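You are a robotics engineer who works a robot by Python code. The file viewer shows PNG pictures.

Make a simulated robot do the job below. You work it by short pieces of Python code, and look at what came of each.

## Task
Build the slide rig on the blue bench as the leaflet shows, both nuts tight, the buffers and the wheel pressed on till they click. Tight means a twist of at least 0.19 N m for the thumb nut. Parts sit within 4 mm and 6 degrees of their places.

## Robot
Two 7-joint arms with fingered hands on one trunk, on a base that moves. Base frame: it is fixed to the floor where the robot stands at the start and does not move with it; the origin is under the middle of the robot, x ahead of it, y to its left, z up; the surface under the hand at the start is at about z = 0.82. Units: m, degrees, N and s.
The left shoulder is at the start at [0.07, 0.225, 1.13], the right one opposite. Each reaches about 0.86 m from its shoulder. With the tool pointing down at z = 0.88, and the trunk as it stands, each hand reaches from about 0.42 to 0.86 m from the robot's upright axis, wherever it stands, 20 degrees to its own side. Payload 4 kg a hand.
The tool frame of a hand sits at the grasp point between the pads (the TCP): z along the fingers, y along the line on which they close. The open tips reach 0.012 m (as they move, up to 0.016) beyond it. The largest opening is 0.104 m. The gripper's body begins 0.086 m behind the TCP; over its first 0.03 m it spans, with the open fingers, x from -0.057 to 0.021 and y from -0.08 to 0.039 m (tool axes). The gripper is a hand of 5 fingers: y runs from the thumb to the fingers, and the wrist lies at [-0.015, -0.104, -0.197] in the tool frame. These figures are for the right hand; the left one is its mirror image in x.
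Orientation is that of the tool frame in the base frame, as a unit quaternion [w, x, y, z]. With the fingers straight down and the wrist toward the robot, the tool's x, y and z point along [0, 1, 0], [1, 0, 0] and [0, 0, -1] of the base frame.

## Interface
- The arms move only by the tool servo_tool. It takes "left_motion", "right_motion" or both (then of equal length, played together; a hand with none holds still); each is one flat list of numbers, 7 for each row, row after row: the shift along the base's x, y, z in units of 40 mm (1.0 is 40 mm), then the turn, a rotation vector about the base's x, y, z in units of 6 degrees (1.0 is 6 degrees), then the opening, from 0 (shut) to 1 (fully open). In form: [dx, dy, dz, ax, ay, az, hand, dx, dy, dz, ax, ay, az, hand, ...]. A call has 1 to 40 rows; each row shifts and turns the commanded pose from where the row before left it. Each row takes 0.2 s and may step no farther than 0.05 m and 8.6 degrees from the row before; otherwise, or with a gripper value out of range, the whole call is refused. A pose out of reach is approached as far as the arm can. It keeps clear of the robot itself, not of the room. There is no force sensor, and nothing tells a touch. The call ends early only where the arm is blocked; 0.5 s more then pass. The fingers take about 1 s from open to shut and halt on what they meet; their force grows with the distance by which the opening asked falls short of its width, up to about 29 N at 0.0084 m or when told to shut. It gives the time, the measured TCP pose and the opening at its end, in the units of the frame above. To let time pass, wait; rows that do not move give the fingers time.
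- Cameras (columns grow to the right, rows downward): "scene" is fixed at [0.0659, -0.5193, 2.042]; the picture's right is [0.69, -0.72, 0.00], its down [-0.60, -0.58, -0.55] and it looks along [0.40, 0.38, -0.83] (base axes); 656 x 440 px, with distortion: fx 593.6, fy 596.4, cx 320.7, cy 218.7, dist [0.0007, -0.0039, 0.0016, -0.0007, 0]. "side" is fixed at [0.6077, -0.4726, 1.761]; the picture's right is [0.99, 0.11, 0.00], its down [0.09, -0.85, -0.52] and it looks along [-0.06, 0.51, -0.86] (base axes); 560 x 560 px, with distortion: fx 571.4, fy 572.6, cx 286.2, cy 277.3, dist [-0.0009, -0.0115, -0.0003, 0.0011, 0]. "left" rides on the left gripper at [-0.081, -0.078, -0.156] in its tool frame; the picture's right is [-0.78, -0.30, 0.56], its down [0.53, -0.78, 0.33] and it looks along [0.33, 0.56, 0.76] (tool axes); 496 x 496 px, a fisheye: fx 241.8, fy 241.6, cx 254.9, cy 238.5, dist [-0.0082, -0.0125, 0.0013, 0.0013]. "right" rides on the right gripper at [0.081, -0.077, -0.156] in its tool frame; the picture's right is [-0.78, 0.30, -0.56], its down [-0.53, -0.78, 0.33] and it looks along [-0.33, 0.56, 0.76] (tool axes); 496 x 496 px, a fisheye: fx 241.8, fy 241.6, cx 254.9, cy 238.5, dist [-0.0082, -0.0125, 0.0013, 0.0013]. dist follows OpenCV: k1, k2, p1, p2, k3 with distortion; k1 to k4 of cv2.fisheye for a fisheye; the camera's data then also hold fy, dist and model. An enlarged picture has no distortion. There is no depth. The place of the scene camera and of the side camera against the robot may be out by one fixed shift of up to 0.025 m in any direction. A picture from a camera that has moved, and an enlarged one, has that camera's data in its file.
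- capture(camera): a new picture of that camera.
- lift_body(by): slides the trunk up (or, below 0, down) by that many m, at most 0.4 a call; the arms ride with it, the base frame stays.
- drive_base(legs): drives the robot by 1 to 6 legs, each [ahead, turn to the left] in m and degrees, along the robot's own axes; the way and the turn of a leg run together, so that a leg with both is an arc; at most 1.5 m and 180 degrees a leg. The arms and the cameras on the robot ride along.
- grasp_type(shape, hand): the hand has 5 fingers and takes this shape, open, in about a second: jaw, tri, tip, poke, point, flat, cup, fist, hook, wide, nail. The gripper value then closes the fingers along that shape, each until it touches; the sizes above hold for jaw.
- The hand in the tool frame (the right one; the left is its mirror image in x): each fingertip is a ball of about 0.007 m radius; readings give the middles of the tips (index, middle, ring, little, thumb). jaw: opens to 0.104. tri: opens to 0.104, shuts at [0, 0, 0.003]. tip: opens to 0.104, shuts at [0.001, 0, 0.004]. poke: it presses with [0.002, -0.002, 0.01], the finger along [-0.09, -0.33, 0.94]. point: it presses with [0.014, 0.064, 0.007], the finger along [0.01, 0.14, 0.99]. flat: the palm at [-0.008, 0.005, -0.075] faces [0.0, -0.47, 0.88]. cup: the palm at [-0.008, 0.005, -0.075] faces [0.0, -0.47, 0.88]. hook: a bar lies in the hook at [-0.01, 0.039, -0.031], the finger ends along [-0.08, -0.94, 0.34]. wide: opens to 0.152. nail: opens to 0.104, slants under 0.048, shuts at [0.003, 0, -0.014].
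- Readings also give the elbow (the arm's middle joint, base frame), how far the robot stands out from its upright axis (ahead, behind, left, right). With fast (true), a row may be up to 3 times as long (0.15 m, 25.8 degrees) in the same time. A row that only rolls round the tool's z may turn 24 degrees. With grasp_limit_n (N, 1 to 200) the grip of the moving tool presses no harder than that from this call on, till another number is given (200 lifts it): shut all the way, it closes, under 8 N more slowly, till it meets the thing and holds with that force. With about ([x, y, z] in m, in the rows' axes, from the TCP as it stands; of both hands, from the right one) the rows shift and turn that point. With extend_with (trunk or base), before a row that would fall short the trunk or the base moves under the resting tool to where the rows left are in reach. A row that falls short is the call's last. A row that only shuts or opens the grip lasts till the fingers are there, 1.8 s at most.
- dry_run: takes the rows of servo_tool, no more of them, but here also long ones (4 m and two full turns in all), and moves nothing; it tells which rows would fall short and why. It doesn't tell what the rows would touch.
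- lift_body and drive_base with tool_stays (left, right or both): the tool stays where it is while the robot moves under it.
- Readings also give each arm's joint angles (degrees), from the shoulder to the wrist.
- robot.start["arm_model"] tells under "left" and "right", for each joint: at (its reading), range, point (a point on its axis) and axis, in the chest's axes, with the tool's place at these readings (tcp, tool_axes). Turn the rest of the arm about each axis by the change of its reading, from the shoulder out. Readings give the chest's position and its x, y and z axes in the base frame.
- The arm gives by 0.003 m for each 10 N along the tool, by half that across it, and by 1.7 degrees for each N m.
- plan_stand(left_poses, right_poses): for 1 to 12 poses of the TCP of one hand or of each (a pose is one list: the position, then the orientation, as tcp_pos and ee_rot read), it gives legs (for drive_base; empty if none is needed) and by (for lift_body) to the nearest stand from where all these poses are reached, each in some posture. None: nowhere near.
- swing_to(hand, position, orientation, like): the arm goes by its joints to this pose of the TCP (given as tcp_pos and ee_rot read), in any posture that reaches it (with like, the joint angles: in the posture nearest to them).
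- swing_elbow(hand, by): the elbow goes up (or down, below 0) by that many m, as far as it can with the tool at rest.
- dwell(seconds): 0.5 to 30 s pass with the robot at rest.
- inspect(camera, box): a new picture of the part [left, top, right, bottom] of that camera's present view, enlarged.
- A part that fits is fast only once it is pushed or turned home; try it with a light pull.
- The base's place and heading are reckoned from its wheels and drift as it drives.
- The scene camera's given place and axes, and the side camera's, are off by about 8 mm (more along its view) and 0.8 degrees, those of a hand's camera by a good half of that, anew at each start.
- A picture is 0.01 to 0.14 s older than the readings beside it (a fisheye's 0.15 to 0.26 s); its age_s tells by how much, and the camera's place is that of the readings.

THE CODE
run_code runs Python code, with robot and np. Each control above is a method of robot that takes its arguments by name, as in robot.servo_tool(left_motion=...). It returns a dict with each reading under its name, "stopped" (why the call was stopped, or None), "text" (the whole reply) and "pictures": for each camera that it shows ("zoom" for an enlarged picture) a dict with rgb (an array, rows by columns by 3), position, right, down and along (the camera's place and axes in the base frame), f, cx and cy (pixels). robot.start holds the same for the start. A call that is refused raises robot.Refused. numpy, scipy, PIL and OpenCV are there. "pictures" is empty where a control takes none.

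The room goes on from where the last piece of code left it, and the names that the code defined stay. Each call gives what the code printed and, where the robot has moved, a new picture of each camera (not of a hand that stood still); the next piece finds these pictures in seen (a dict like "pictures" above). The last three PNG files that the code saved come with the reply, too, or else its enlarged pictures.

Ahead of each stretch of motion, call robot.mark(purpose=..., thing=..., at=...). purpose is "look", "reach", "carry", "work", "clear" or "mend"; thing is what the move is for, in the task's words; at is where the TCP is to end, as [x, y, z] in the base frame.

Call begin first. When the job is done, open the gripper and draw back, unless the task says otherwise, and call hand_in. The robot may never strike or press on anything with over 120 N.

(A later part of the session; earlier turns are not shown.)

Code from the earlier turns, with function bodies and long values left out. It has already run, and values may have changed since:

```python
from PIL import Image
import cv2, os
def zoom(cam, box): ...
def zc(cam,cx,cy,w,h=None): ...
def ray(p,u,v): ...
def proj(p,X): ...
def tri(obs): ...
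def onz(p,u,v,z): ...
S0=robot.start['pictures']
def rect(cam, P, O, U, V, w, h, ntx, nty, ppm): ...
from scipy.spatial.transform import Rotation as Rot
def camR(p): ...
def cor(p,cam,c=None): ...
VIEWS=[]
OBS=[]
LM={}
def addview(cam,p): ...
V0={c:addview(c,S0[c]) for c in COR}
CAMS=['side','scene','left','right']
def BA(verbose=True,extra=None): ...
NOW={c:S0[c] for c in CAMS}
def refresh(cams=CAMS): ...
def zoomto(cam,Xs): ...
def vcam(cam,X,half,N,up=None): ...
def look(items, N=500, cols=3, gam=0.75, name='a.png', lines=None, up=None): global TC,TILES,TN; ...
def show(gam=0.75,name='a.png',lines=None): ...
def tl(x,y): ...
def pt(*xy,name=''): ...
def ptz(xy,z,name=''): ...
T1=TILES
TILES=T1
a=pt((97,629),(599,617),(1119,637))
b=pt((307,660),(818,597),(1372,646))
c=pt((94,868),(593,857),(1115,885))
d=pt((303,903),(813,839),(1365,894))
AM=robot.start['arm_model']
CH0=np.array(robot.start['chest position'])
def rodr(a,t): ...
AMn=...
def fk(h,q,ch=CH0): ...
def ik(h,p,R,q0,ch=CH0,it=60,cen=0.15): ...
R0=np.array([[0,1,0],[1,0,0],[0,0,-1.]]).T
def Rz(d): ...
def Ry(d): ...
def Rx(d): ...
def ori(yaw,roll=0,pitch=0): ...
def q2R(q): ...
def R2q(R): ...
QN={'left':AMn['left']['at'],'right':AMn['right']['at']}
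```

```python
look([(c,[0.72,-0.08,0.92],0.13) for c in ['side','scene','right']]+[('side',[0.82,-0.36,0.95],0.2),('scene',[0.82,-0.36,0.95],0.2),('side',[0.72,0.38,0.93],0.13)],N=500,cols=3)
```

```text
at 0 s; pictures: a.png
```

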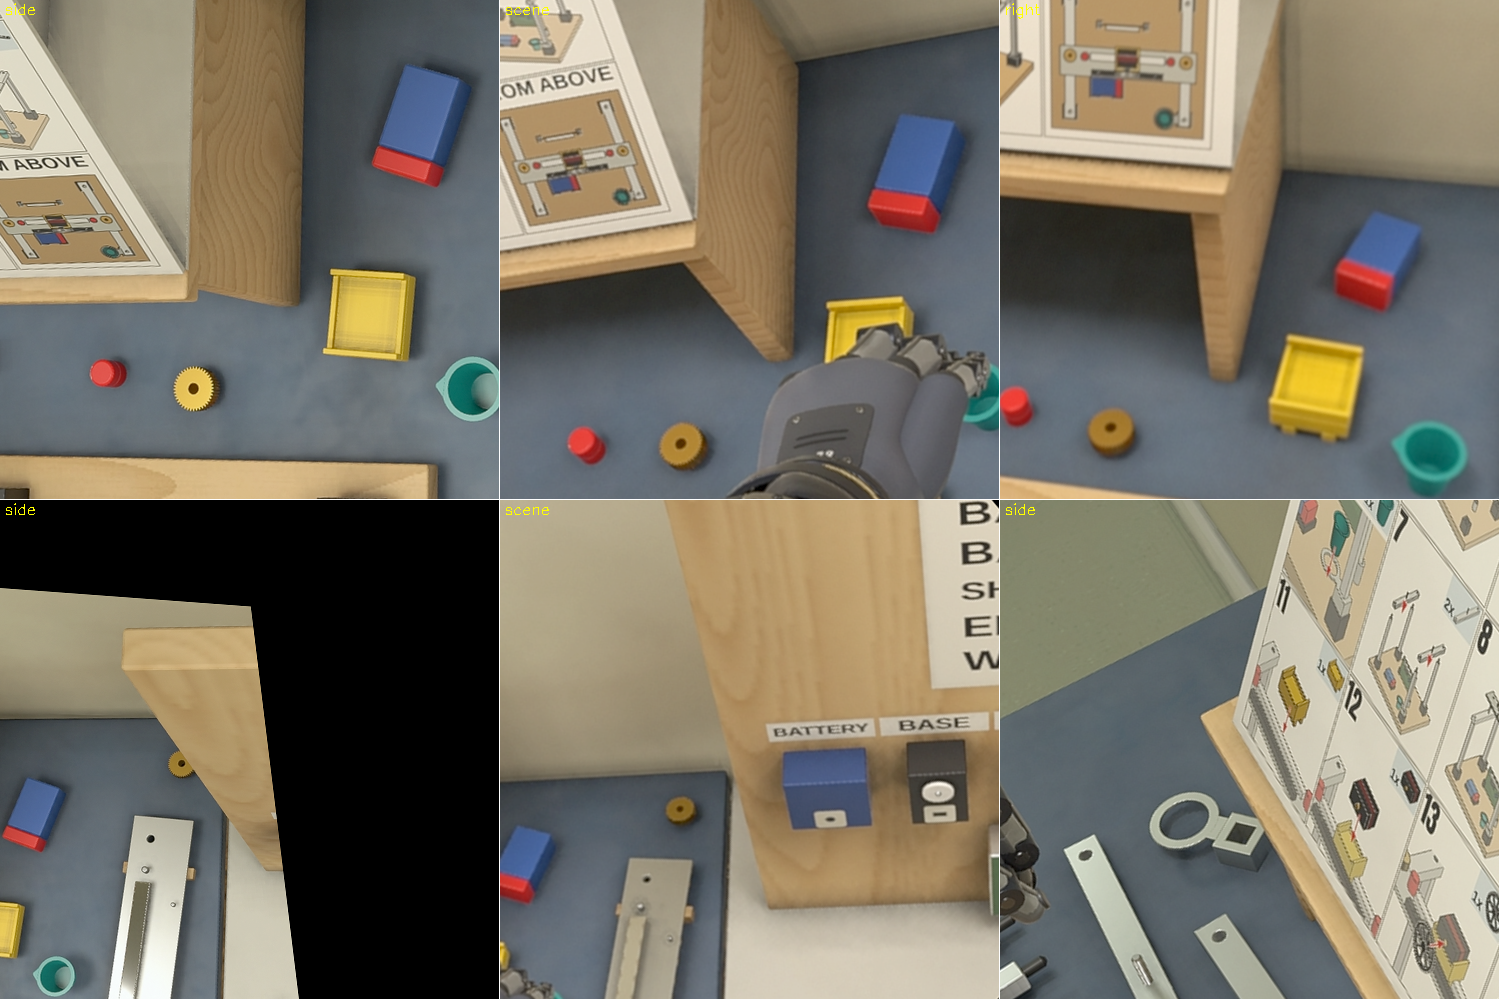

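```python
pt((186,299),(694,246),(1226,193),name='shelf top front right');pt((299,305),(793,358),(1237,379),name='leg foot')
ptz((798,62),0.829,'wall');ptz((725,771),0.829,'bench far right');ptz((768,908),0.829,'stand foot');ptz((270,868),0.829,'stand foot')
P={c:cor(NOW[c],c) for c in CAMS}
print('stand top front', tri([tl(123,668),(P['scene'],563,127)]), tri([tl(124,629),(P['scene'],569,121)]))
ptz((1202,718),0.97,'shelf left front')
print('leaf',tri([(P['side'],524,15),(P['left'],93,142)]),tri([(P['side'],549,254),(P['scene'],439,64)]),tri([(P['side'],383,333),(P['scene'],378,186),(P['left'],390,127),(P['right'],187,124)]))
look([(c,[0.68,-0.145,0.845],0.065) for c in ['side','left','right']]+[(c,[0.658,0.02,0.838],0.045) for c in ['side','left','right']],N=500,cols=3)
```

```text
shelf top front right [ 0.6879 -0.077   0.9884] err [0.  0.1 0.1]
leg foot [ 0.6989 -0.0719  0.8337] err [0.3 0.7 0.4]
wall [ 0.8908 -0.075   0.829 ]
bench far right [ 0.8825 -0.3211  0.829 ]
stand foot [ 0.7421 -0.3586  0.829 ]
stand foot [ 0.7429 -0.3634  0.829 ]
stand top front (array([ 0.7384, -0.3641,  1.3805]), [0.0009183848213493156, 0.0009183848213492422]) (array([ 0.7545, -0.3642,  1.3808]), [0.00108741388471851, 0.001087413884718497])
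shelf left front [0.7028 0.3756 0.97  ]
leaf (array([0.8594, 0.3305, 1.2511]), [0.00042082336976660613, 0.0004208233697666566]) (array([ 0.8502, -0.0805,  1.243 ]), [0.0036408436911273437, 0.003640843691127506]) (array([ 0.7038, -0.075 ,  0.9903]), [0.0011176384874064316, 0.0020623231257905117, 0.002646477825104875, 0.0016202825695569578])
at 0 s; pictures: a.png
```

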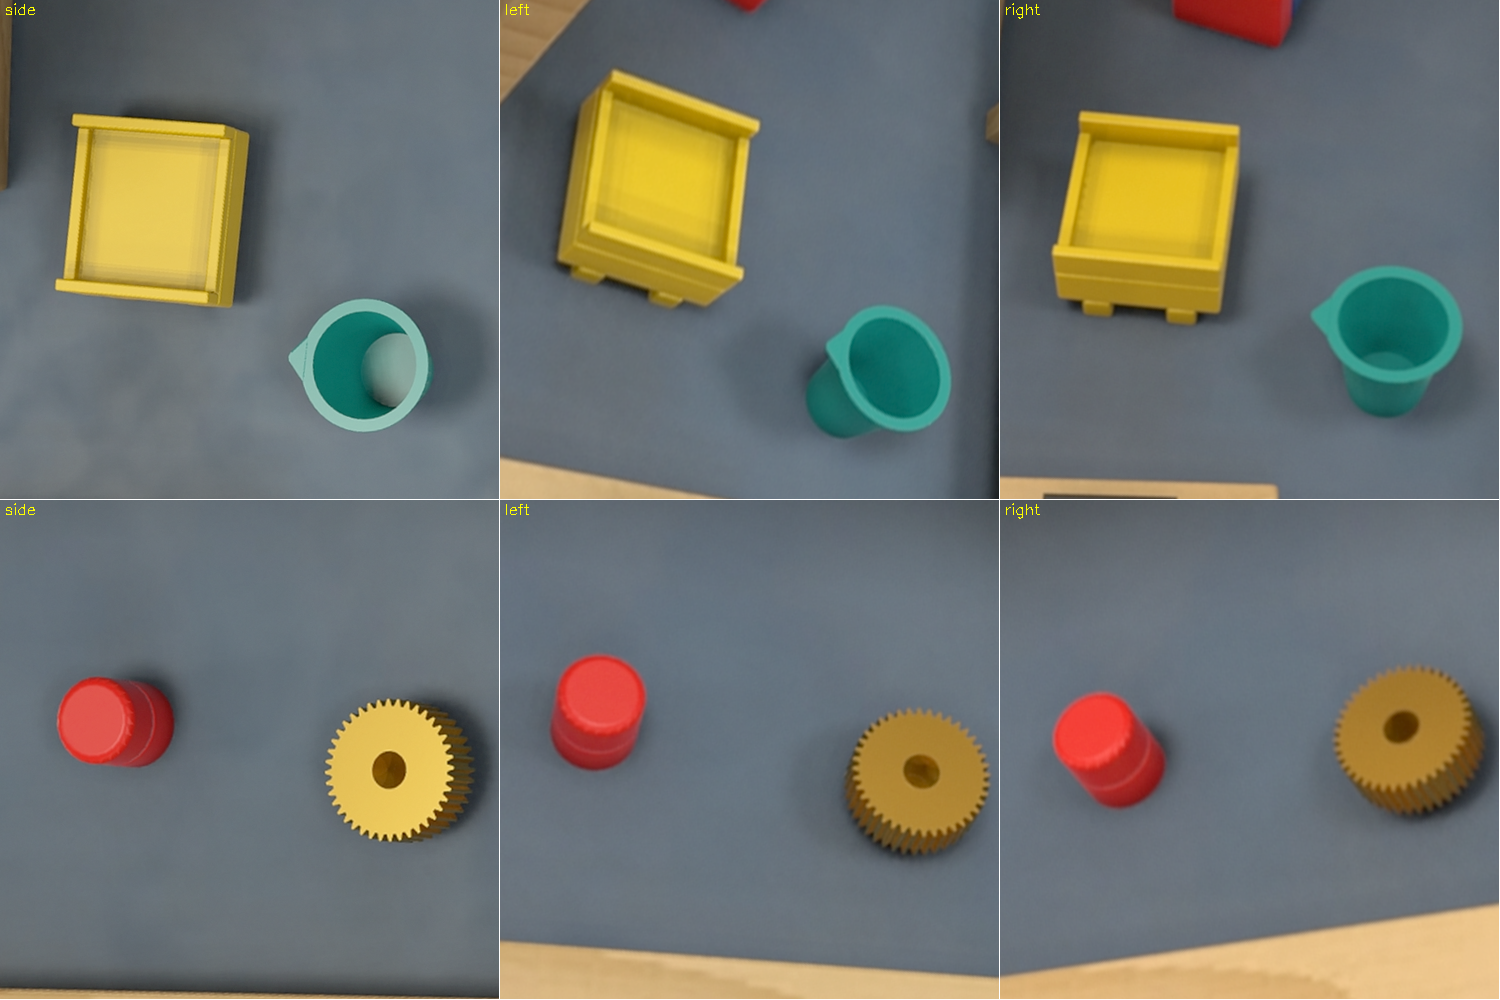

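```python
from scipy.ndimage import gaussian_filter as gf
PPM=3000
def patch(z,X,U,V,half):
    n=int(half*PPM);g=np.arange(-n,n+1)/PPM;uu,vv=np.meshgrid(g,g);G=X+uu[...,None]*U+vv[...,None]*V
    m=proj(z,G).astype(np.float32);H,W=z['rgb'].shape[:2]
    ok=(m[...,0]>0)&(m[...,0]<W-1)&(m[...,1]>0)&(m[...,1]<H-1)
    im=cv2.remap(z['rgb'],m[...,0],m[...,1],cv2.INTER_CUBIC,borderMode=cv2.BORDER_REPLICATE).astype(np.float32).mean(2)
    return im,ok.mean()
def bp(im,s):
    L=np.log(im+8);return (gf(L,s[0])-gf(L,s[1])).astype(np.float32)
def corners(X,U,V,h): return np.array([X+a*h*U+b*h*V for a in(-1,0,1) for b in(-1,0,1)])
def addobs(vid,n,X,zc_,zr,sg):
    d=camR(zc_).T@(X-zc_['position']);OBS.append((vid,n,d/np.linalg.norm(d),sg))
def mklm(n,cam,X,U,V,half,s,sg):
    X=np.array(X,float);z=zoomto(cam,corners(X,U,V,half));zc_=cor(z,cam);im,ok=patch(zc_,X,U,V,half)
    LM[n]=dict(X=X,U=U,V=V,half=half,s=s,T=bp(im,s),sg=sg,im=im,ref=V0[cam]);addobs(V0[cam],n,X,zc_,z,sg)
def inview(cam,X):
    P=cor(NOW[cam],cam);d=X-P['position'];ca=d@P['along']/np.linalg.norm(d)
    if ca<0.5: return False
    q=proj(P,X);H,W=P['rgb'].shape[:2]
    if cam in('left','right'): return np.hypot(q[0]-248,q[1]-248)<235 and ca>0.62
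    return 8<q[0]<W-8 and 8<q[1]<H-8
def match(cam,vid,n,srch=0.005,thr=0.6,off=np.zeros(3)):
    L=LM[n];X=L['X']+off;U,V=L['U'],L['V'];P=cor(NOW[cam],cam)
    if not inview(cam,X): return None
    d=P['position']-X;d/=np.linalg.norm(d)
    if abs(d@np.cross(U,V))<0.3: return None
    h=L['half']+srch;z=zoomto(cam,corners(X,U,V,h));zc_=cor(z,cam);im,ok=patch(zc_,X,U,V,h)
    if ok<0.8: return None
    C=cv2.matchTemplate(bp(im,L['s']),L['T'],cv2.TM_CCOEFF_NORMED);j,i=np.unravel_index(C.argmax(),C.shape);sc=C[j,i]
    if sc<thr or not(0<i<C.shape[1]-1 and 0<j<C.shape[0]-1): return (sc,None)
    gx=(C[j,i+1]-C[j,i-1])/2;gy=(C[j+1,i]-C[j-1,i])/2
    Hs=np.array([[C[j,i+1]+C[j,i-1]-2*sc,(C[j+1,i+1]+C[j-1,i-1]-C[j+1,i-1]-C[j-1,i+1])/4],[0,C[j+1,i]+C[j-1,i]-2*sc]]);Hs[1,0]=Hs[0,1]
    dd=np.clip(-np.linalg.solve(Hs,[gx,gy]),-1,1);o=(np.array([i,j])+dd-(C.shape[0]-1)/2)/PPM
    addobs(vid,n,X+o[0]*U+o[1]*V,zc_,z,L['sg']);return (sc,o)
def survey(cam,vid=None,srch=0.005,names=None,quiet=False):
    if vid is None: vid=addview(cam,NOW[cam])
    s='';k=0
    for n in (names or list(LM)):
        if 'T' not in LM[n] or LM[n].get('dead') or any(o[0]==vid and o[1]==n for o in OBS): continue
        m=match(cam,vid,n,srch)
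        if m is None: continue
        k+=m[1] is not None
        s+=f"{n}:{m[0]:.2f}"+(f"({m[1][0]*1000:.1f},{m[1][1]*1000:.1f}) " if m[1] is not None else ' ')
    print(cam,vid,'matched',k,'' if quiet else s);return vid
# leaflet plane
A_=np.array([0.8594,0.3305,1.2511]);Cc=np.array([0.7038,-0.075,0.9903]);Ul=np.array([-0.0235,-1,0]);Ul/=np.linalg.norm(Ul);Vl=Cc-A_;Vl-=Ul*(Vl@Ul);Vl/=np.linalg.norm(Vl)
k=0
for (u,v) in [(0.04,0.08),(0.12,0.075),(0.205,0.08),(0.285,0.085),(0.36,0.085),(0.12,0.175),(0.205,0.175),(0.285,0.175),(0.365,0.175),(0.12,0.255),(0.205,0.26),(0.285,0.255),(0.365,0.255)]:
    mklm(f'L{k}','left',A_+u*Ul+v*Vl,Ul,Vl,0.018,(1.5,6),0.0003);k+=1
Ux=np.array([0,-1.,0]);Vx=np.array([-1.,0,0])
for k,(x,y) in enumerate([(0.592,0.025),(0.585,-0.045),(0.495,0.08),(0.49,0.01),(0.36,0.04),(0.365,-0.04),(0.435,-0.04),(0.43,-0.11),(0.525,-0.12),(0.43,0.115)]):
    mklm(f'W{k}','left' if k not in(7,) else 'right',[x,y,0.848],Ux,Vx,0.02,(1.2,7),0.0004)
for c in CAMS: survey(c,V0[c],0.007)
ob,e=BA()
```

```text
side 0 matched 19 L0:0.93(-3.9,2.1) L1:0.97(-3.5,2.0) L2:0.96(-3.1,2.1) L3:0.97(-3.0,2.4) L4:0.94(-2.5,2.2) L5:0.97(-4.3,3.4) L6:0.97(-4.0,3.4) L7:0.96(-3.8,3.4) L8:0.96(-3.7,3.4) L9:0.85(-4.7,4.1) L10:0.98(-5.0,4.4) L11:0.98(-4.7,4.3) L12:0.97(-4.8,4.4) W0:0.71(-0.7,0.6) W1:0.95(-0.4,0.2) W2:0.97(-0.5,0.2) W3:0.96(-0.3,0.1) W4:0.61(-0.1,-0.4) W5:0.11 W6:0.15 W7:0.10 W8:0.15 W9:0.98(-0.4,0.1) 
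scene 1 matched 19 L0:0.96(-0.3,0.0) L1:0.98(-0.1,-0.1) L2:0.98(-0.0,0.1) L3:0.97(-0.1,0.2) L4:0.95(-0.1,0.1) L5:0.96(-0.5,0.5) L6:0.98(-0.7,0.6) L7:0.96(-0.8,0.5) L8:0.97(-1.2,0.6) L9:0.86(-1.0,0.6) L10:0.99(-1.3,0.6) L11:0.98(-1.5,0.7) L12:0.98(-1.9,0.6) W0:0.32 W1:0.06 W2:0.96(-0.4,-0.6) W3:0.85(-0.8,-0.4) W4:0.52 W5:0.95(0.2,-0.5) W6:0.97(-0.1,-0.6) W7:0.98(0.3,-0.1) W8:0.04 W9:0.95(-0.5,-0.7) 
left 2 matched 0 
right 3 matched 9 L8:0.96(-1.5,-0.9) L11:0.97(-1.9,-0.9) L12:0.97(-2.1,-1.1) W0:0.79(-0.8,-0.3) W1:0.96(-0.4,-0.5) W3:0.96(-0.6,-0.4) W5:0.96(-0.2,-0.1) W6:0.98(-0.4,-0.3) W8:0.96(-0.0,-0.5) 
obs 140 median err mm 0.1 >1mm: 1
side [ -2.9 -13.9   2.2] [ 0.05 -0.17 -0.14] sd [4.6 4.4 8.2]
scene [-5.5 -5.5  5.1] [-0.68  0.09  0.25] sd [ 5.5  5.6 12. ]
left [-3.   0.8 -5.7] [-0.1  -0.03 -0.18] sd [3.1 3.  3. ]
right [-0.9  0.7  6.9] [-0.11  0.09  0.32] sd [2.9 3.  2.9]
at 0 s; pictures: 453_zoom.png, 454_zoom.png, 455_zoom.png
```

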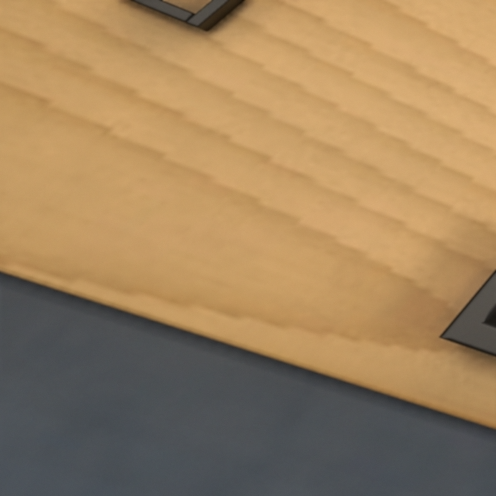

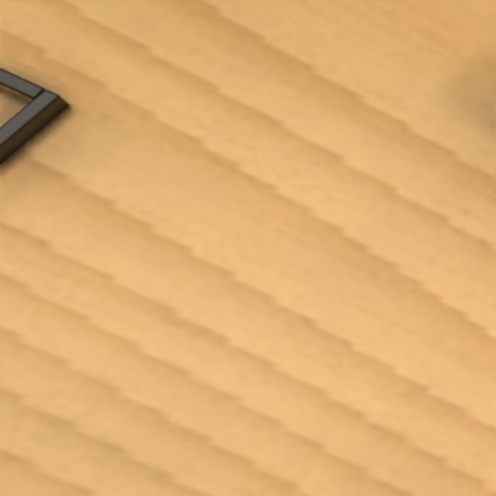

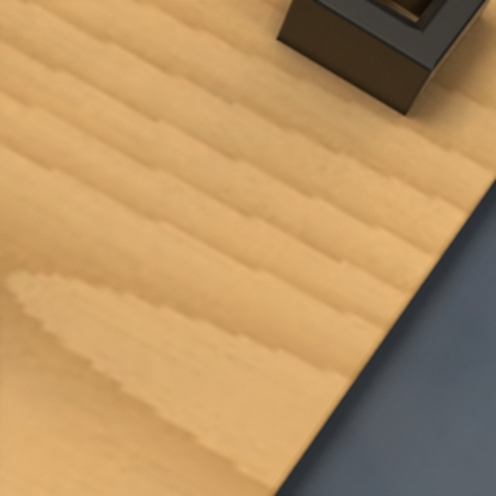

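```python
def nopic(): Image.fromarray(np.zeros((8,8,3),np.uint8)).save('n.png')
def handsph(h,w,shape='tri'):
    y=w/2+0.007;S=[]
    fs=[(0.006,0.003)]+([(-0.011,0.004)] if shape in('tri','jaw') else [])+([(-0.028,0),(-0.043,-0.015)] if shape=='jaw' else [])
    for x,z in fs: S+=[(x,y,z,0.0075),(x,y+0.003,z-0.015,0.008),(x,y+0.008,z-0.03,0.009),(x,y*0.7+0.018,z-0.05,0.01)]
    if shape!='jaw':
        for x in ([-0.028,-0.045] if shape=='tri' else [-0.011,-0.028,-0.045]): S+=[(x,0.028,-0.04,0.012),(x,0.005,-0.035,0.012)]
    S+=[(0,-y,0.002,0.0075),(0,-y-0.002,-0.015,0.009),(0.002,-y*0.7-0.015,-0.035,0.01),(0.004,-y*0.3-0.03,-0.06,0.015),(0.004,-0.04,-0.085,0.018)]
    for x in(0.004,-0.017,-0.04): S+=[(x,0.022,-0.08,0.018),(x,-0.005,-0.095,0.019),(x,-0.035,-0.112,0.02)]
    S+=[(-0.015,-0.06,-0.138,0.04),(-0.015,-0.08,-0.165,0.04),(-0.015,-0.104,-0.197,0.044),(0.085,-0.085,-0.166,0.024),(0.045,-0.085,-0.168,0.014)]
    S=np.array(S)
    if h=='left': S[:,0]*=-1
    return S
ZB=0.826
def box(c,hs,yaw=0,R=None): return (np.array(c,float),np.array(hs,float),Rz(yaw) if R is None else R)
Nl=np.cross(Ul,Vl)
OB={'bench':box([0.59,0.0,ZB-0.02],[0.30,0.9,0.02]),'wall':box([0.94,0,1.2],[0.05,1.5,1],-1.4),'shelf':box([0.793,0.142,0.979],[0.10,0.222,0.01],-1.4),
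'legR':box([0.795,-0.068,0.9],[0.097,0.008,0.08],-1.4),'legL':box([0.80,0.35,0.9],[0.097,0.008,0.08],-1.4),
'leaf':box(A_+Ul*0.205+Vl*0.15,[0.21,0.152,0.004],R=np.array([Ul,Vl,Nl]).T),'stand':box([0.748,-0.66,1.1],[0.01,0.30,0.29],-1.4),
'board':box([0.475,0,ZB+0.009],[0.14,0.15,0.0095],-1.4)}
for n in ['sFL','sFR','sNL','sNR']: OB[n]=box([*LM[n]['X'][:2],ZB+0.033],[0.015,0.015,0.015],-1.4)
def clear(S,skip=()):
    best=(9,None)
    for n,(c,hs,R) in OB.items():
        if n in skip: continue
        q=np.abs((S[:,:3]-c)@R)-hs;d=np.linalg.norm(np.maximum(q,0),axis=1)+np.minimum(q.max(1),0)-S[:,3]
        i=d.argmin()
        if d[i]<best[0]: best=(float(d[i]),n,int(i))
    return best
def world(h,p,R,w,shape,Ps=None):
    S=handsph(h,w,shape).copy();S[:,:3]=S[:,:3]@R.T+p
    if Ps is not None:
        S=np.vstack([S,[[*(Ps[5]+(Ps[3]-Ps[5])*t),0.042+0.012*t] for t in np.linspace(0.15,1,7)]])
    return S
def chk(h,p,R,w,shape,ch,q0=None,skip=()):
    q,err,mg,Ps=ik(h,np.array(p,float),R,QN[h] if q0 is None else q0,ch)
    return dict(q=q,err=err,mg=mg,cl=clear(world(h,np.array(p,float),R,w,shape,Ps),skip),Ps=Ps)
def fmt(c): return f"[e{c['err']*1000:.0f} m{c['mg']:.0f} c{c['cl'][0]*1000:.0f}{c['cl'][1]}]"
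pb=[0.795,-0.149,0.843];pp=[0.422,0.04,0.862]
for dx,dz in[(0,-0.05),(0.05,0.0)]:
  ch=CH0+[dx,0,dz];print('chest',dx,dz)
  for yaw,w in[(70,0.05),(-20,0.075)]:
    for roll in(-45,-30,-15,0,15,30,45):
        a=chk('right',pb,ori(yaw,roll),w,'tip',ch,skip=['bench']);b=chk('right',pp,ori(yaw+108.6,roll),w,'tip',ch,q0=ik('right',np.array(pp),ori(yaw+54,roll),a['q'],ch)[0],skip=['board'])
        print(yaw,roll,fmt(a),fmt(b),b['q'].round(0),b['Ps'][5].round(2))
nopic()
```

```text
chest 0 -0.05
70 -45 [e0 m46 c13legR] [e0 m26 c22bench] [  61.   23.  -61.   91.  116.  -89. -129.] [ 0.52 -0.09  1.01]
70 -30 [e0 m39 c16legR] [e0 m25 c23bench] [  73.   19.  -73.   88.  118.  -90. -120.] [ 0.52 -0.05  1.04]
70 -15 [e15 m6 c19legR] [e0 m22 c24bench] [  83.   13.  -84.   82.  122.  -93. -113.] [0.53 0.   1.06]
70 0 [e103 m0 c23legR] [e154 m0 c19sNL] [  81.  -23. -121.    2.  136. -115. -147.] [0.65 0.03 0.98]
70 15 [e123 m20 c10wall] [e0 m12 c5sNL] [  97.   -6. -108.   64.  135. -103. -106.] [0.53 0.1  1.05]
70 30 [e171 m20 c-25wall] [e0 m4 c-5sNL] [  99.  -18. -121.   52.  142. -111. -106.] [0.53 0.15 1.03]
70 45 [e217 m20 c-62wall] [e92 m0 c-5sNL] [  96.  -23. -133.   37.  146. -115. -105.] [0.57 0.13 1.  ]
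-20 -45 [e78 m11 c-41shelf] [e0 m9 c4sNL] [ 83.  28. -99. 135.  23. -65.  19.] [ 0.29 -0.06  1.01]
-20 -30 [e46 m6 c-44leaf] [e0 m15 c10sNL] [ 87.  30. -96. 129.  46. -56.  14.] [ 0.33 -0.06  1.04]
-20 -15 [e16 m4 c-32shelf] [e355 m0 c17sNL] [  92.  -23.  -81.    2.  115. -104.  -97.] [0.66 0.04 1.11]
-20 0 [e0 m26 c-5leaf] [e0 m33 c22sNL] [ 77.  28. -79. 111.  87. -62.  -9.] [ 0.43 -0.06  1.06]
-20 15 [e0 m35 c-22leaf] [e0 m44 c23sNL] [ 71.  25. -71. 100.  98. -71. -15.] [ 0.49 -0.07  1.05]
-20 30 [e0 m39 c24leaf] [e0 m35 c23sNL] [ 67.  20. -67.  88. 108. -80. -17.] [ 0.53 -0.07  1.03]
-20 45 [e0 m41 c37wall] [e0 m28 c17bench] [ 64.  16. -65.  76. 116. -87. -18.] [ 0.57 -0.07  0.99]
chest 0.05 0.0
70 -45 [e0 m53 c13legR] [e0 m32 c22bench] [  53.   26.  -63.  101.  111.  -83. -128.] [ 0.52 -0.09  1.01]
70 -30 [e0 m47 c16legR] [e0 m30 c23bench] [  65.   22.  -74.   98.  112.  -85. -117.] [ 0.52 -0.05  1.04]
70 -15 [e0 m40 c19legR] [e0 m27 c24bench] [  75.   16.  -84.   93.  114.  -88. -107.] [0.53 0.   1.06]
70 0 [e19 m6 c23legR] [e0 m23 c19sNL] [  82.    7.  -93.   86.  119.  -92. -100.] [0.53 0.05 1.06]
70 15 [e96 m0 c10wall] [e216 m0 c5sNL] [  70.  -23. -124.    2.  125. -115. -140.] [0.67 0.03 0.92]
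70 30 [e127 m22 c-25wall] [e0 m9 c-5sNL] [  92.  -14. -114.   64.  133. -104.  -95.] [0.53 0.15 1.03]
70 45 [e173 m20 c-62wall] [e11 m0 c-5sNL] [  88.  -23. -121.   50.  135. -115.  -92.] [0.54 0.18 0.99]
-20 -45 [e37 m8 c-41shelf] [e0 m5 c4sNL] [  69.   26. -101.  139.    8.  -74.   18.] [ 0.29 -0.06  1.01]
-20 -30 [e3 m5 c-44leaf] [e0 m9 c10sNL] [  78.   28. -100.  135.   30.  -62.   22.] [ 0.33 -0.06  1.04]
-20 -15 [e0 m28 c-32shelf] [e0 m16 c17sNL] [ 79.  30. -95. 128.  54. -54.  13.] [ 0.38 -0.06  1.06]
-20 0 [e0 m37 c-5leaf] [e0 m25 c22sNL] [ 73.  30. -85. 119.  76. -57.  -1.] [ 0.43 -0.06  1.06]
-20 15 [e0 m43 c-22leaf] [e0 m35 c23sNL] [ 65.  28. -75. 109.  91. -66. -10.] [ 0.49 -0.07  1.05]
-20 30 [e0 m45 c24leaf] [e0 m41 c23sNL] [ 59.  24. -69.  98. 101. -74. -14.] [ 0.53 -0.07  1.03]
-20 45 [e0 m46 c37wall] [e0 m33 c17bench] [ 56.  20. -66.  86. 111. -82. -16.] [ 0.57 -0.07  0.99]
at 0 s; pictures: n.png
```

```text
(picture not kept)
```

```python
new=[]
for k,(x,y) in enumerate([(0.855,-0.205),(0.72,-0.185),(0.645,-0.085),(0.56,-0.185),(0.66,0.09),(0.585,0.21),(0.32,0.17),(0.45,0.255),(0.335,0.33),(0.47,0.49),(0.36,0.47),(0.505,-0.29),(0.78,-0.205)]):
    mklm(f'B{k}','side',[x,y,0.829],Ux,Vx,0.016,(3,14),0.0006);new.append(f'B{k}')
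for c in ['scene','left','right']: survey(c,V0[c],0.006,new)
ob,e=BA();print({n:LM[n]['X'] for n in new})
ST=dict(robot.start)
def upd(r):
    for k,v in r.items():
        if k not in('pictures','text'): ST[k]=v
    if r.get('stopped'): print('STOPPED:',r['stopped'])
    return r
def meas(h): return np.array(ST[h+'_tcp_pos'],float),q2R(ST[h+'_ee_rot'])
CMD={h:[*meas(h),1.0] for h in('left','right')}
def plan(h,wps,vmax=0.035,wmax=7.0,ease=True,start=None,nmin=1):
    # wps: list of (pos,R,opening); smooth path through them; returns list of poses
    p0,Ra,g0=start or CMD[h];P=[np.array(p0)];Rs=[Ra];G=[g0]
    for p,R,g in wps: P.append(P[-1] if p is None else np.array(p,float));Rs.append(Rs[-1] if R is None else R);G.append(G[-1] if g is None else g)
    s=[0]
    for i in range(1,len(P)): s.append(s[-1]+max(np.linalg.norm(P[i]-P[i-1])/vmax,np.degrees(Rot.from_matrix(Rs[i]@Rs[i-1].T).magnitude())/wmax,1e-3))
    L=s[-1];n=max(nmin,int(np.ceil(L+(1.5 if ease and L>1.5 else 0))));w=np.ones(n)
    if ease and n>=4: w[0]=0.5;w[-1]=0.3;w[-2]=0.7
    ts=np.cumsum(w)/w.sum()*L;out=[]
    for t in ts:
        i=min(max(np.searchsorted(s,t-1e-9),1),len(s)-1);a=min(1,(t-s[i-1])/(s[i]-s[i-1]))
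        out.append((P[i-1]+a*(P[i]-P[i-1]),Rot.from_rotvec(a*Rot.from_matrix(Rs[i]@Rs[i-1].T).as_rotvec()).as_matrix()@Rs[i-1],G[i-1]+a*(G[i]-G[i-1])))
    return out
def rows(h,poses,start=None):
    p0,Ra,_=start or CMD[h];o=[]
    for p,R,g in poses:
        o+=[*((p-p0)/0.04),*(np.degrees(Rot.from_matrix(R@Ra.T).as_rotvec())/6),float(np.clip(g,0,1))];p0,Ra=p,R
    return [float(x) for x in o]
def dry(h,wps,**k):
    ps=plan(h,wps,vmax=0.08,wmax=15,ease=False);r=robot.dry_run(**{h+'_motion':rows(h,ps)});print(len(ps),r['text'])
def rep(h):
    p,R=meas(h);print(f"t={ST['time']:.1f}",h,'tcp',p,'err mm',((p-CMD[h][0])*1000).round(1),'rot',np.degrees(Rot.from_matrix(R@CMD[h][1].T).as_rotvec()).round(1),'w',ST[h+'_grip_width'],'q',np.round(ST[h+'_joint angles']).astype(int),'chest z',ST['chest position'][2])
def play(d,quiet=False,**kw):
    n=max(len(v) for v in d.values());d={h:v+[v[-1]]*(n-len(v)) for h,v in d.items()}
    for i in range(0,n,40):
        r=upd(robot.servo_tool(**{h+'_motion':rows(h,v[i:i+40]) for h,v in d.items()},**kw))
        for h,v in d.items(): CMD[h]=list(v[i:i+40][-1])
        if r.get('stopped'):
            print(r['text'][:600])
            for h in d: CMD[h]=[*meas(h),CMD[h][2]];rep(h)
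            raise RuntimeError('stopped')
    if not quiet:
        for h in d: rep(h)
    return r
def go(h,wps,vmax=0.035,wmax=7.0,ease=True,nmin=1,**kw): return play({h:plan(h,wps,vmax,wmax,ease,nmin=nmin)},**kw)
def sweep(h,wps,w,shape,skip=(),dz=0,start=None,q0=None):
    ch=np.array(ST['chest position'])+[0,0,dz];q=np.array(ST[h+'_joint angles']) if q0 is None else q0;worst=(9,);mg=999;er=0
    for i,(p,R,g) in enumerate(plan(h,wps,0.03,10,False,start=start)):
        q,err,m,Ps=ik(h,p,R,q,ch,it=20);c=clear(world(h,p,R,w,shape,Ps),skip);mg=min(mg,m);er=max(er,err)
        if c[0]<worst[0]: worst=(round(c[0],4),c[1],c[2],i)
    print('sweep',h,'clear',worst,'margin',round(mg),'err',round(er,4),'q',q.round(0));return q
def mark(p,t,at): robot.mark(purpose=p,thing=t,at=[float(x) for x in at])
Rb=ori(70,-28);wp=[([0.62,-0.22,1.05],ori(40,-15),0.7),([0.765,-0.155,0.92],Rb,0.56),([0.795,-0.149,0.84],Rb,0.56)]
dry('right',wp);sweep('right',wp,0.058,'tri',skip=['bench'])
nopic()
```

```text
scene 1 matched 2 B0:0.71(-1.3,-0.2) B1:0.35 B2:0.23 B3:0.22 B4:0.57 B5:0.22 B6:0.46 B7:0.79 B8:0.38 B9:0.32 B10:0.73(1.0,-1.5) B11:0.09 B12:0.49 
left 2 matched 6 B0:0.70(0.1,0.1) B1:0.25 B2:0.34 B4:0.80(0.8,-0.8) B5:0.64(1.0,-2.2) B6:0.69 B7:0.82 B8:0.85(0.1,0.6) B9:0.78(0.4,-0.8) B10:0.87(0.4,0.1) B12:0.43 
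right 3 matched 2 B0:0.73(0.1,0.3) B1:0.28 B2:0.29 B3:0.61(-0.4,-0.5) B4:0.53 B11:0.57 B12:0.45 
obs 157 median err mm 0.11 >1mm: 1
side [ -2.4 -13.9   2.9] [ 0.06 -0.21 -0.14] sd [4.6 4.4 8.2]
scene [-5.6 -6.   6.1] [-0.69  0.09  0.26] sd [ 5.5  5.5 12. ]
left [-3.   0.6 -5.8] [-0.1  -0.01 -0.19] sd [3.1 2.9 3. ]
right [-0.9  0.8  6.9] [-0.08  0.09  0.33] sd [2.9 3.  2.9]
{'B0': array([ 0.8541, -0.2046,  0.8301]), 'B1': array([ 0.72 , -0.185,  0.829]), 'B2': array([ 0.645, -0.085,  0.829]), 'B3': array([ 0.5601, -0.1846,  0.8298]), 'B4': array([0.6597, 0.0889, 0.8314]), 'B5': array([0.5853, 0.2071, 0.834 ]), 'B6': array([0.32 , 0.17 , 0.829]), 'B7': array([0.45 , 0.255, 0.829]), 'B8': array([0.335 , 0.3289, 0.8306]), 'B9': array([0.4705, 0.4846, 0.8345]), 'B10': array([0.3608, 0.4658, 0.8333]), 'B11': array([ 0.505, -0.29 ,  0.829]), 'B12': array([ 0.78 , -0.205,  0.829])}
7 every row is in reach
right fingertips at the last pose, as now bent (base frame): [[0.812, -0.093, 0.835], [0.826, -0.097, 0.842], [0.839, -0.102, 0.853], [0.842, -0.105, 0.877], [0.776, -0.204, 0.838]]
sweep right clear (0.0133, 'legR', 3, 15) margin 21 err 0.0 q [ 72.  14. -61.  34.  81. -48. -72.]
at 0 s; pictures: scene, side, n.png
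```

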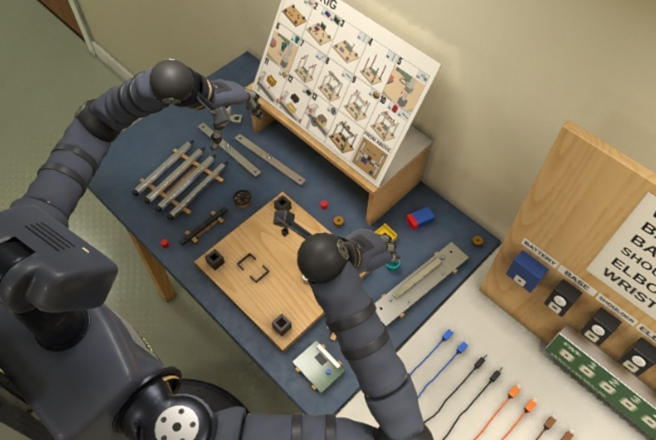

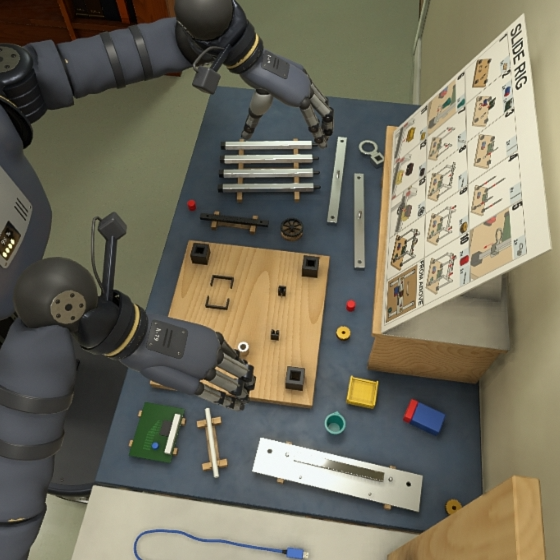

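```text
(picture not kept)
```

```python
for n in new: LM.pop(n)
OBS[:]=[o for o in OBS if o[1] in LM]
mark('reach','battery',[0.795,-0.149,0.84])
r=upd(robot.grasp_type(shape='tri',hand='right'));print(r['right_fingertips'],r['right_grip_width'])
def lift(by,**k):
    z0=ST['chest position'][2];r=upd(robot.lift_body(by=by,**k))
    for h in CMD:
        if k.get('tool_stays') not in(h,'both'): CMD[h][0]=CMD[h][0]+[0,0,by]
    print('chest',z0,'->',ST['chest position'][2])
lift(-0.05);rep('left');rep('right')
go('right',[([0.60,-0.21,1.0],ori(40,-15),0.7)])
refresh()
def camtool(h):
    p,R=meas(h);c=NOW[h];return R.T@(c['position']-p),R.T@camR(c)
print(camtool('right'),camtool('left'),ST['right_fingertips'])
survey('right',srch=0.01);survey('left',srch=0.005,quiet=True);survey('side',V0['side']);survey('scene',V0['scene']);ob,e=BA();nopic()
```

```text
[[0.0088, 0.0574, 0.0032], [-0.0089, 0.0591, 0.0038], [-0.0249, -0.0077, -0.0503], [-0.0355, -0.009, -0.0554], [-0.0002, -0.0595, 0.0019]] 0.1019
chest 1.1296 -> 1.0769
t=2.1 left tcp [0.531  0.1631 1.0776] err mm [-0.9  0.5  1.5] rot [0. 0. 0.] w 0.1037 q [  85   34  -44  108   60 -115   53] chest z 1.0769
t=2.1 right tcp [ 0.4672 -0.2199  1.0616] err mm [-0.8  0.6  2.2] rot [0. 0. 0.] w 0.1019 q [  86   51  -46  122   73 -110   58] chest z 1.0769
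t=4.2 right tcp [ 0.6    -0.2092  0.9997] err mm [ 0.   0.8 -0.3] rot [-0.  -0.1 -0.1] w 0.0728 q [ 81  46 -57 100  69 -82   3] chest z 1.0809
(array([ 0.081 , -0.0783, -0.1562]), array([[-0.7757, -0.5363, -0.3327],
       [ 0.2982, -0.776 ,  0.5558],
       [-0.5563,  0.3319,  0.7619]])) (array([-0.0807, -0.0788, -0.156 ]), array([[-0.7755,  0.5372,  0.3317],
       [-0.2994, -0.7754,  0.5559],
       [ 0.5559,  0.3318,  0.7622]])) [[0.009, 0.0423, 0.004], [-0.0098, 0.0435, 0.0044], [-0.0245, -0.0067, -0.0564], [-0.0358, -0.0083, -0.0616], [0.0002, -0.0443, 0.0029]]
right 4 matched 7 L7:0.93(2.8,5.4) L8:0.94(2.7,5.2) L11:0.94(2.9,5.0) L12:0.93(2.5,4.9) W0:0.70(5.3,4.3) W1:0.94(4.3,3.8) W8:0.96(3.2,3.0) 
left 5 matched 17 
side 0 matched 0 W5:0.13 W6:0.18 W7:0.06 W8:0.24 
scene 1 matched 2 W0:0.78(0.1,0.1) W1:0.07 W4:0.49 W8:0.96(0.0,0.1) 
obs 166 median err mm 0.09 >1mm: 1
side [  1.  -12.1 -10.7] [-0.18 -0.26 -0.02] sd [3.7 3.5 3.8]
scene [ -3.9  -7.8 -13.3] [-0.93  0.21  0.25] sd [4.9 4.2 5.1]
left [-4.1 -0.4 -3.7] [-0.06  0.21 -0.29] sd [1.7 1.8 2.7]
right [1.7 2.7 8.5] [-0.28  0.24  0.23] sd [1.9 1.4 2.6]
at 4 s; pictures: scene, right, left, side, n.png
```

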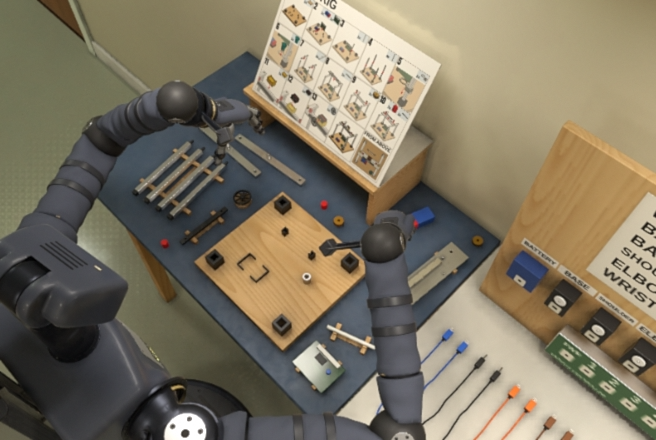

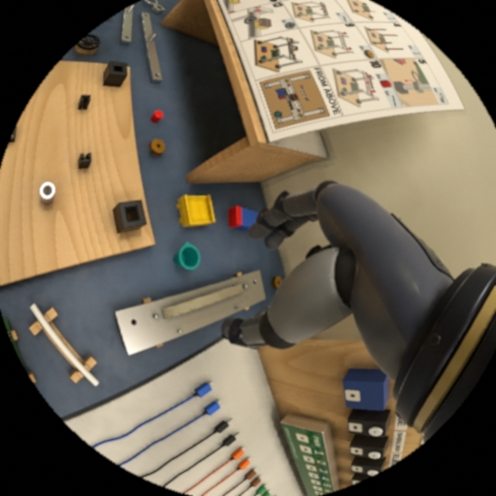

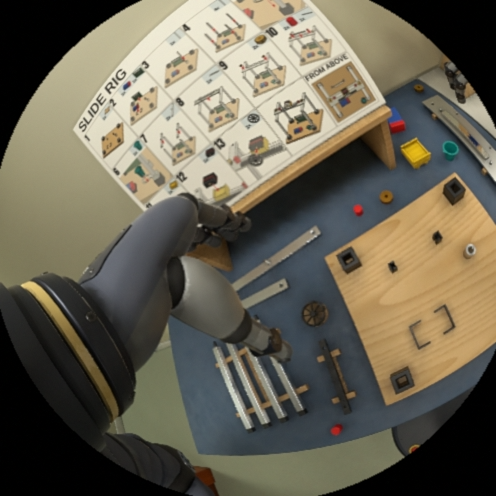

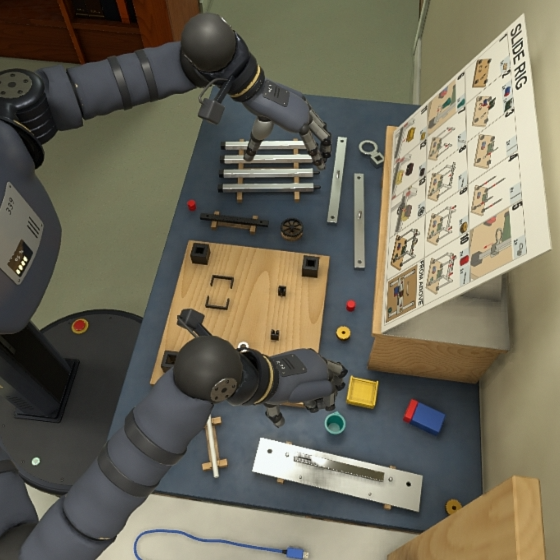

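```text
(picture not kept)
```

```python
CT={'left':[],'right':[]}
def logct():
    for h in CT:
        t,R=camtool(h)
        if not CT[h] or np.abs(CT[h][-1][0]-t).max()>1e-6: CT[h].append((t,R))
logct()
for h in CT:
    R=q2R(robot.start[h+'_ee_rot']);CT[h].append((R.T@(S0[h]['position']-robot.start[h+'_tcp_pos']),R.T@camR(S0[h])))
def dims(): 
    f=lambda a,b:round(float(np.linalg.norm(LM[a]['X']-LM[b]['X'])),4)
    print('board',f('bFL','bFR'),f('bNL','bNR'),f('bFL','bNL'),f('bFR','bNR'),'sock',f('sFL','sFR'),f('sFL','sNL'),'z',[round(LM[n]['X'][2],4) for n in['bFL','bFR','bNL','bNR']], 'c',np.mean([LM[n]['X'] for n in['bFL','bFR','bNL','bNR']],0))
dims()
go('right',[([0.775,-0.152,0.895],Rb,0.56)])
refresh();logct()
survey('right',srch=0.006);survey('side',V0['side']);survey('scene',V0['scene']);ob,e=BA();dims()
print([ (v['cam'],(v['d'][:3]*1000).round(1)) for v in VIEWS[2:]])
look([(c,[0.795,-0.149,0.855],0.07) for c in ['side','scene','right']])
```

```text
board 0.301 0.3013 0.2801 0.2808 sock 0.225 0.213 z [np.float64(0.8403), np.float64(0.8402), np.float64(0.8404), np.float64(0.8399)] c [ 0.4765 -0.0033  0.8402]
t=6.2 right tcp [ 0.7763 -0.1498  0.8942] err mm [ 1.3  2.2 -0.8] rot [-0.1  0.1  0.1] w 0.0587 q [ 78  21 -60  51  76 -58 -58] chest z 1.0794
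right 6 matched 0 
side 0 matched 4 W5:0.93(0.0,-0.2) W6:0.94(0.1,-0.1) W7:0.95(-0.1,0.1) W8:0.95(-0.0,-0.0) 
scene 1 matched 1 W1:0.94(0.0,0.1) W4:0.59 
obs 171 median err mm 0.09 >1mm: 1
side [  1.1 -12.1 -10.8] [-0.18 -0.26 -0.02] sd [3.7 3.5 3.7]
scene [ -3.8  -7.8 -13.2] [-0.93  0.2   0.25] sd [4.9 4.2 5.1]
left [-4.2 -0.4 -3.7] [-0.06  0.21 -0.29] sd [1.7 1.8 2.7]
right [1.7 2.8 8.6] [-0.28  0.24  0.23] sd [1.9 1.4 2.6]
board 0.301 0.3013 0.2801 0.2807 sock 0.225 0.2129 z [np.float64(0.8404), np.float64(0.8402), np.float64(0.8404), np.float64(0.84)] c [ 0.4765 -0.0033  0.8402]
[('left', array([ 0.5,  0.5, -0.2])), ('right', array([-0. ,  0.1,  0.1])), ('right', array([ 0. , -0.1,  0. ])), ('left', array([-0.6, -0.5,  0.2])), ('right', array([0., 0., 0.]))]
at 6 s; pictures: scene, right, side, a.png
```

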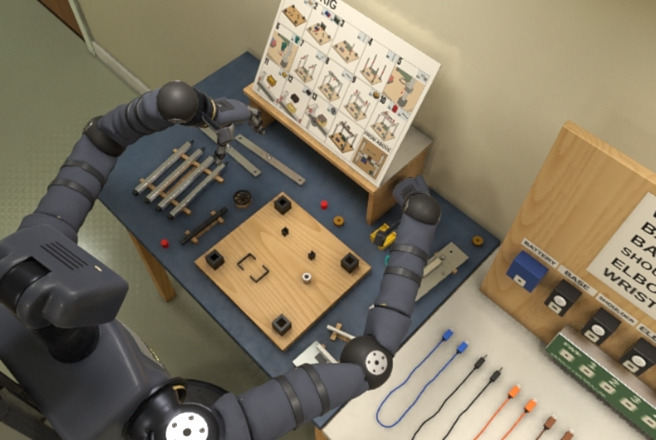

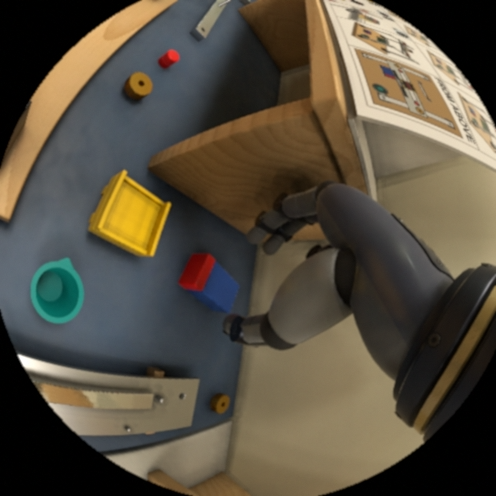

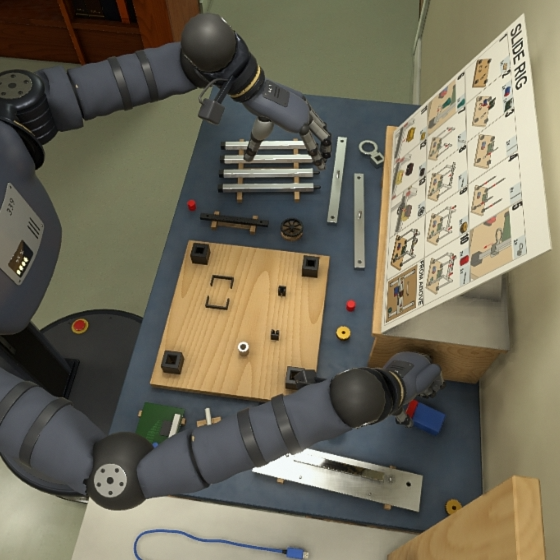

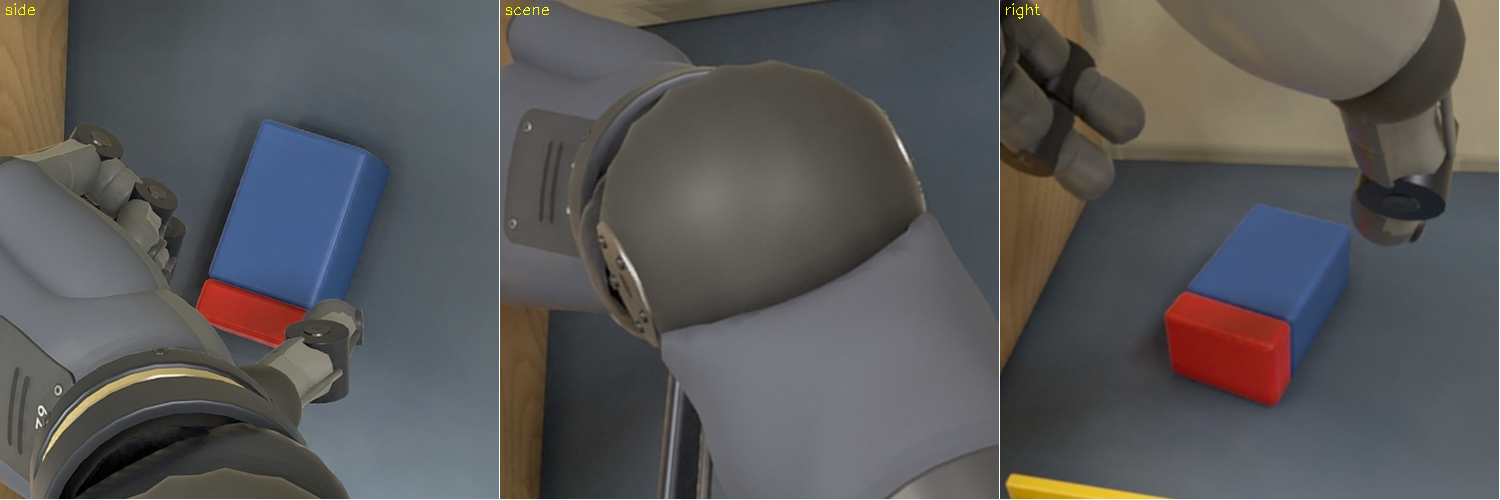

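```python
def boxl(c,s,R=np.eye(3)):
    c=np.array(c,float);h=np.array(s)/2;V=lambda a,b,d:c+R@(h*[a,b,d])
    return [[V(-1,-1,z),V(1,-1,z),V(1,1,z),V(-1,1,z),V(-1,-1,z)] for z in(-1,1)]+[[V(a,b,-1),V(a,b,1)] for a in(-1,1) for b in(-1,1)]
def circ(c,r,ax=(0,0,1)):
    ax=np.array(ax,float);ax/=np.linalg.norm(ax);u=np.cross(ax,[0.3,1,0.2]);u/=np.linalg.norm(u);v=np.cross(ax,u);t=np.linspace(0,2*np.pi,40)[:,None]
    return [np.array(c)+r*(np.cos(t)*u+np.sin(t)*v)]
def tips(h):
    p,R=meas(h);return np.array(ST[h+'_fingertips'])@R.T+p
def tipc(h,cam,idx=(0,1,4)):
    o=cor(NOW[cam],cam)['position'];return sum([circ(t,0.007,t-o) for t in tips(h)[list(idx)]],[])
a=pt((264,119),(1257,203));b=pt((367,151),(1351,224));c=pt((195,312),(1164,316));d=pt((389,167),(1350,277))
print(np.linalg.norm(a-b),np.linalg.norm(a-c),(b+c)/2,np.degrees(np.arctan2(*(a-c)[[1,0]])))
print(ST['right_fingertips'])
T=tips('right')
look([('side',T[4],0.03),('right',T[4],0.03),('right',T[0],0.03)],lines=tipc('right','side',[4])+tipc('right','right'))
```

```text
[ 0.8354 -0.1479  0.8425] err [1.1 1.1]
 [ 0.8238 -0.1788  0.8435] err [1.3 1.3]
 [ 0.7809 -0.1268  0.8409] err [0.9 0.9]
 [ 0.8234 -0.1792  0.8224] err [1. 1.]
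0.033007805306623554 0.058517936061030285 [ 0.8023 -0.1528  0.8422] -21.144680212436644
[[0.0086, 0.036, 0.0034], [-0.009, 0.0359, 0.0042], [-0.0252, -0.0063, -0.0551], [-0.0358, -0.0083, -0.0616], [-0.0001, -0.0372, 0.0028]]
at 6 s; pictures: a.png
```

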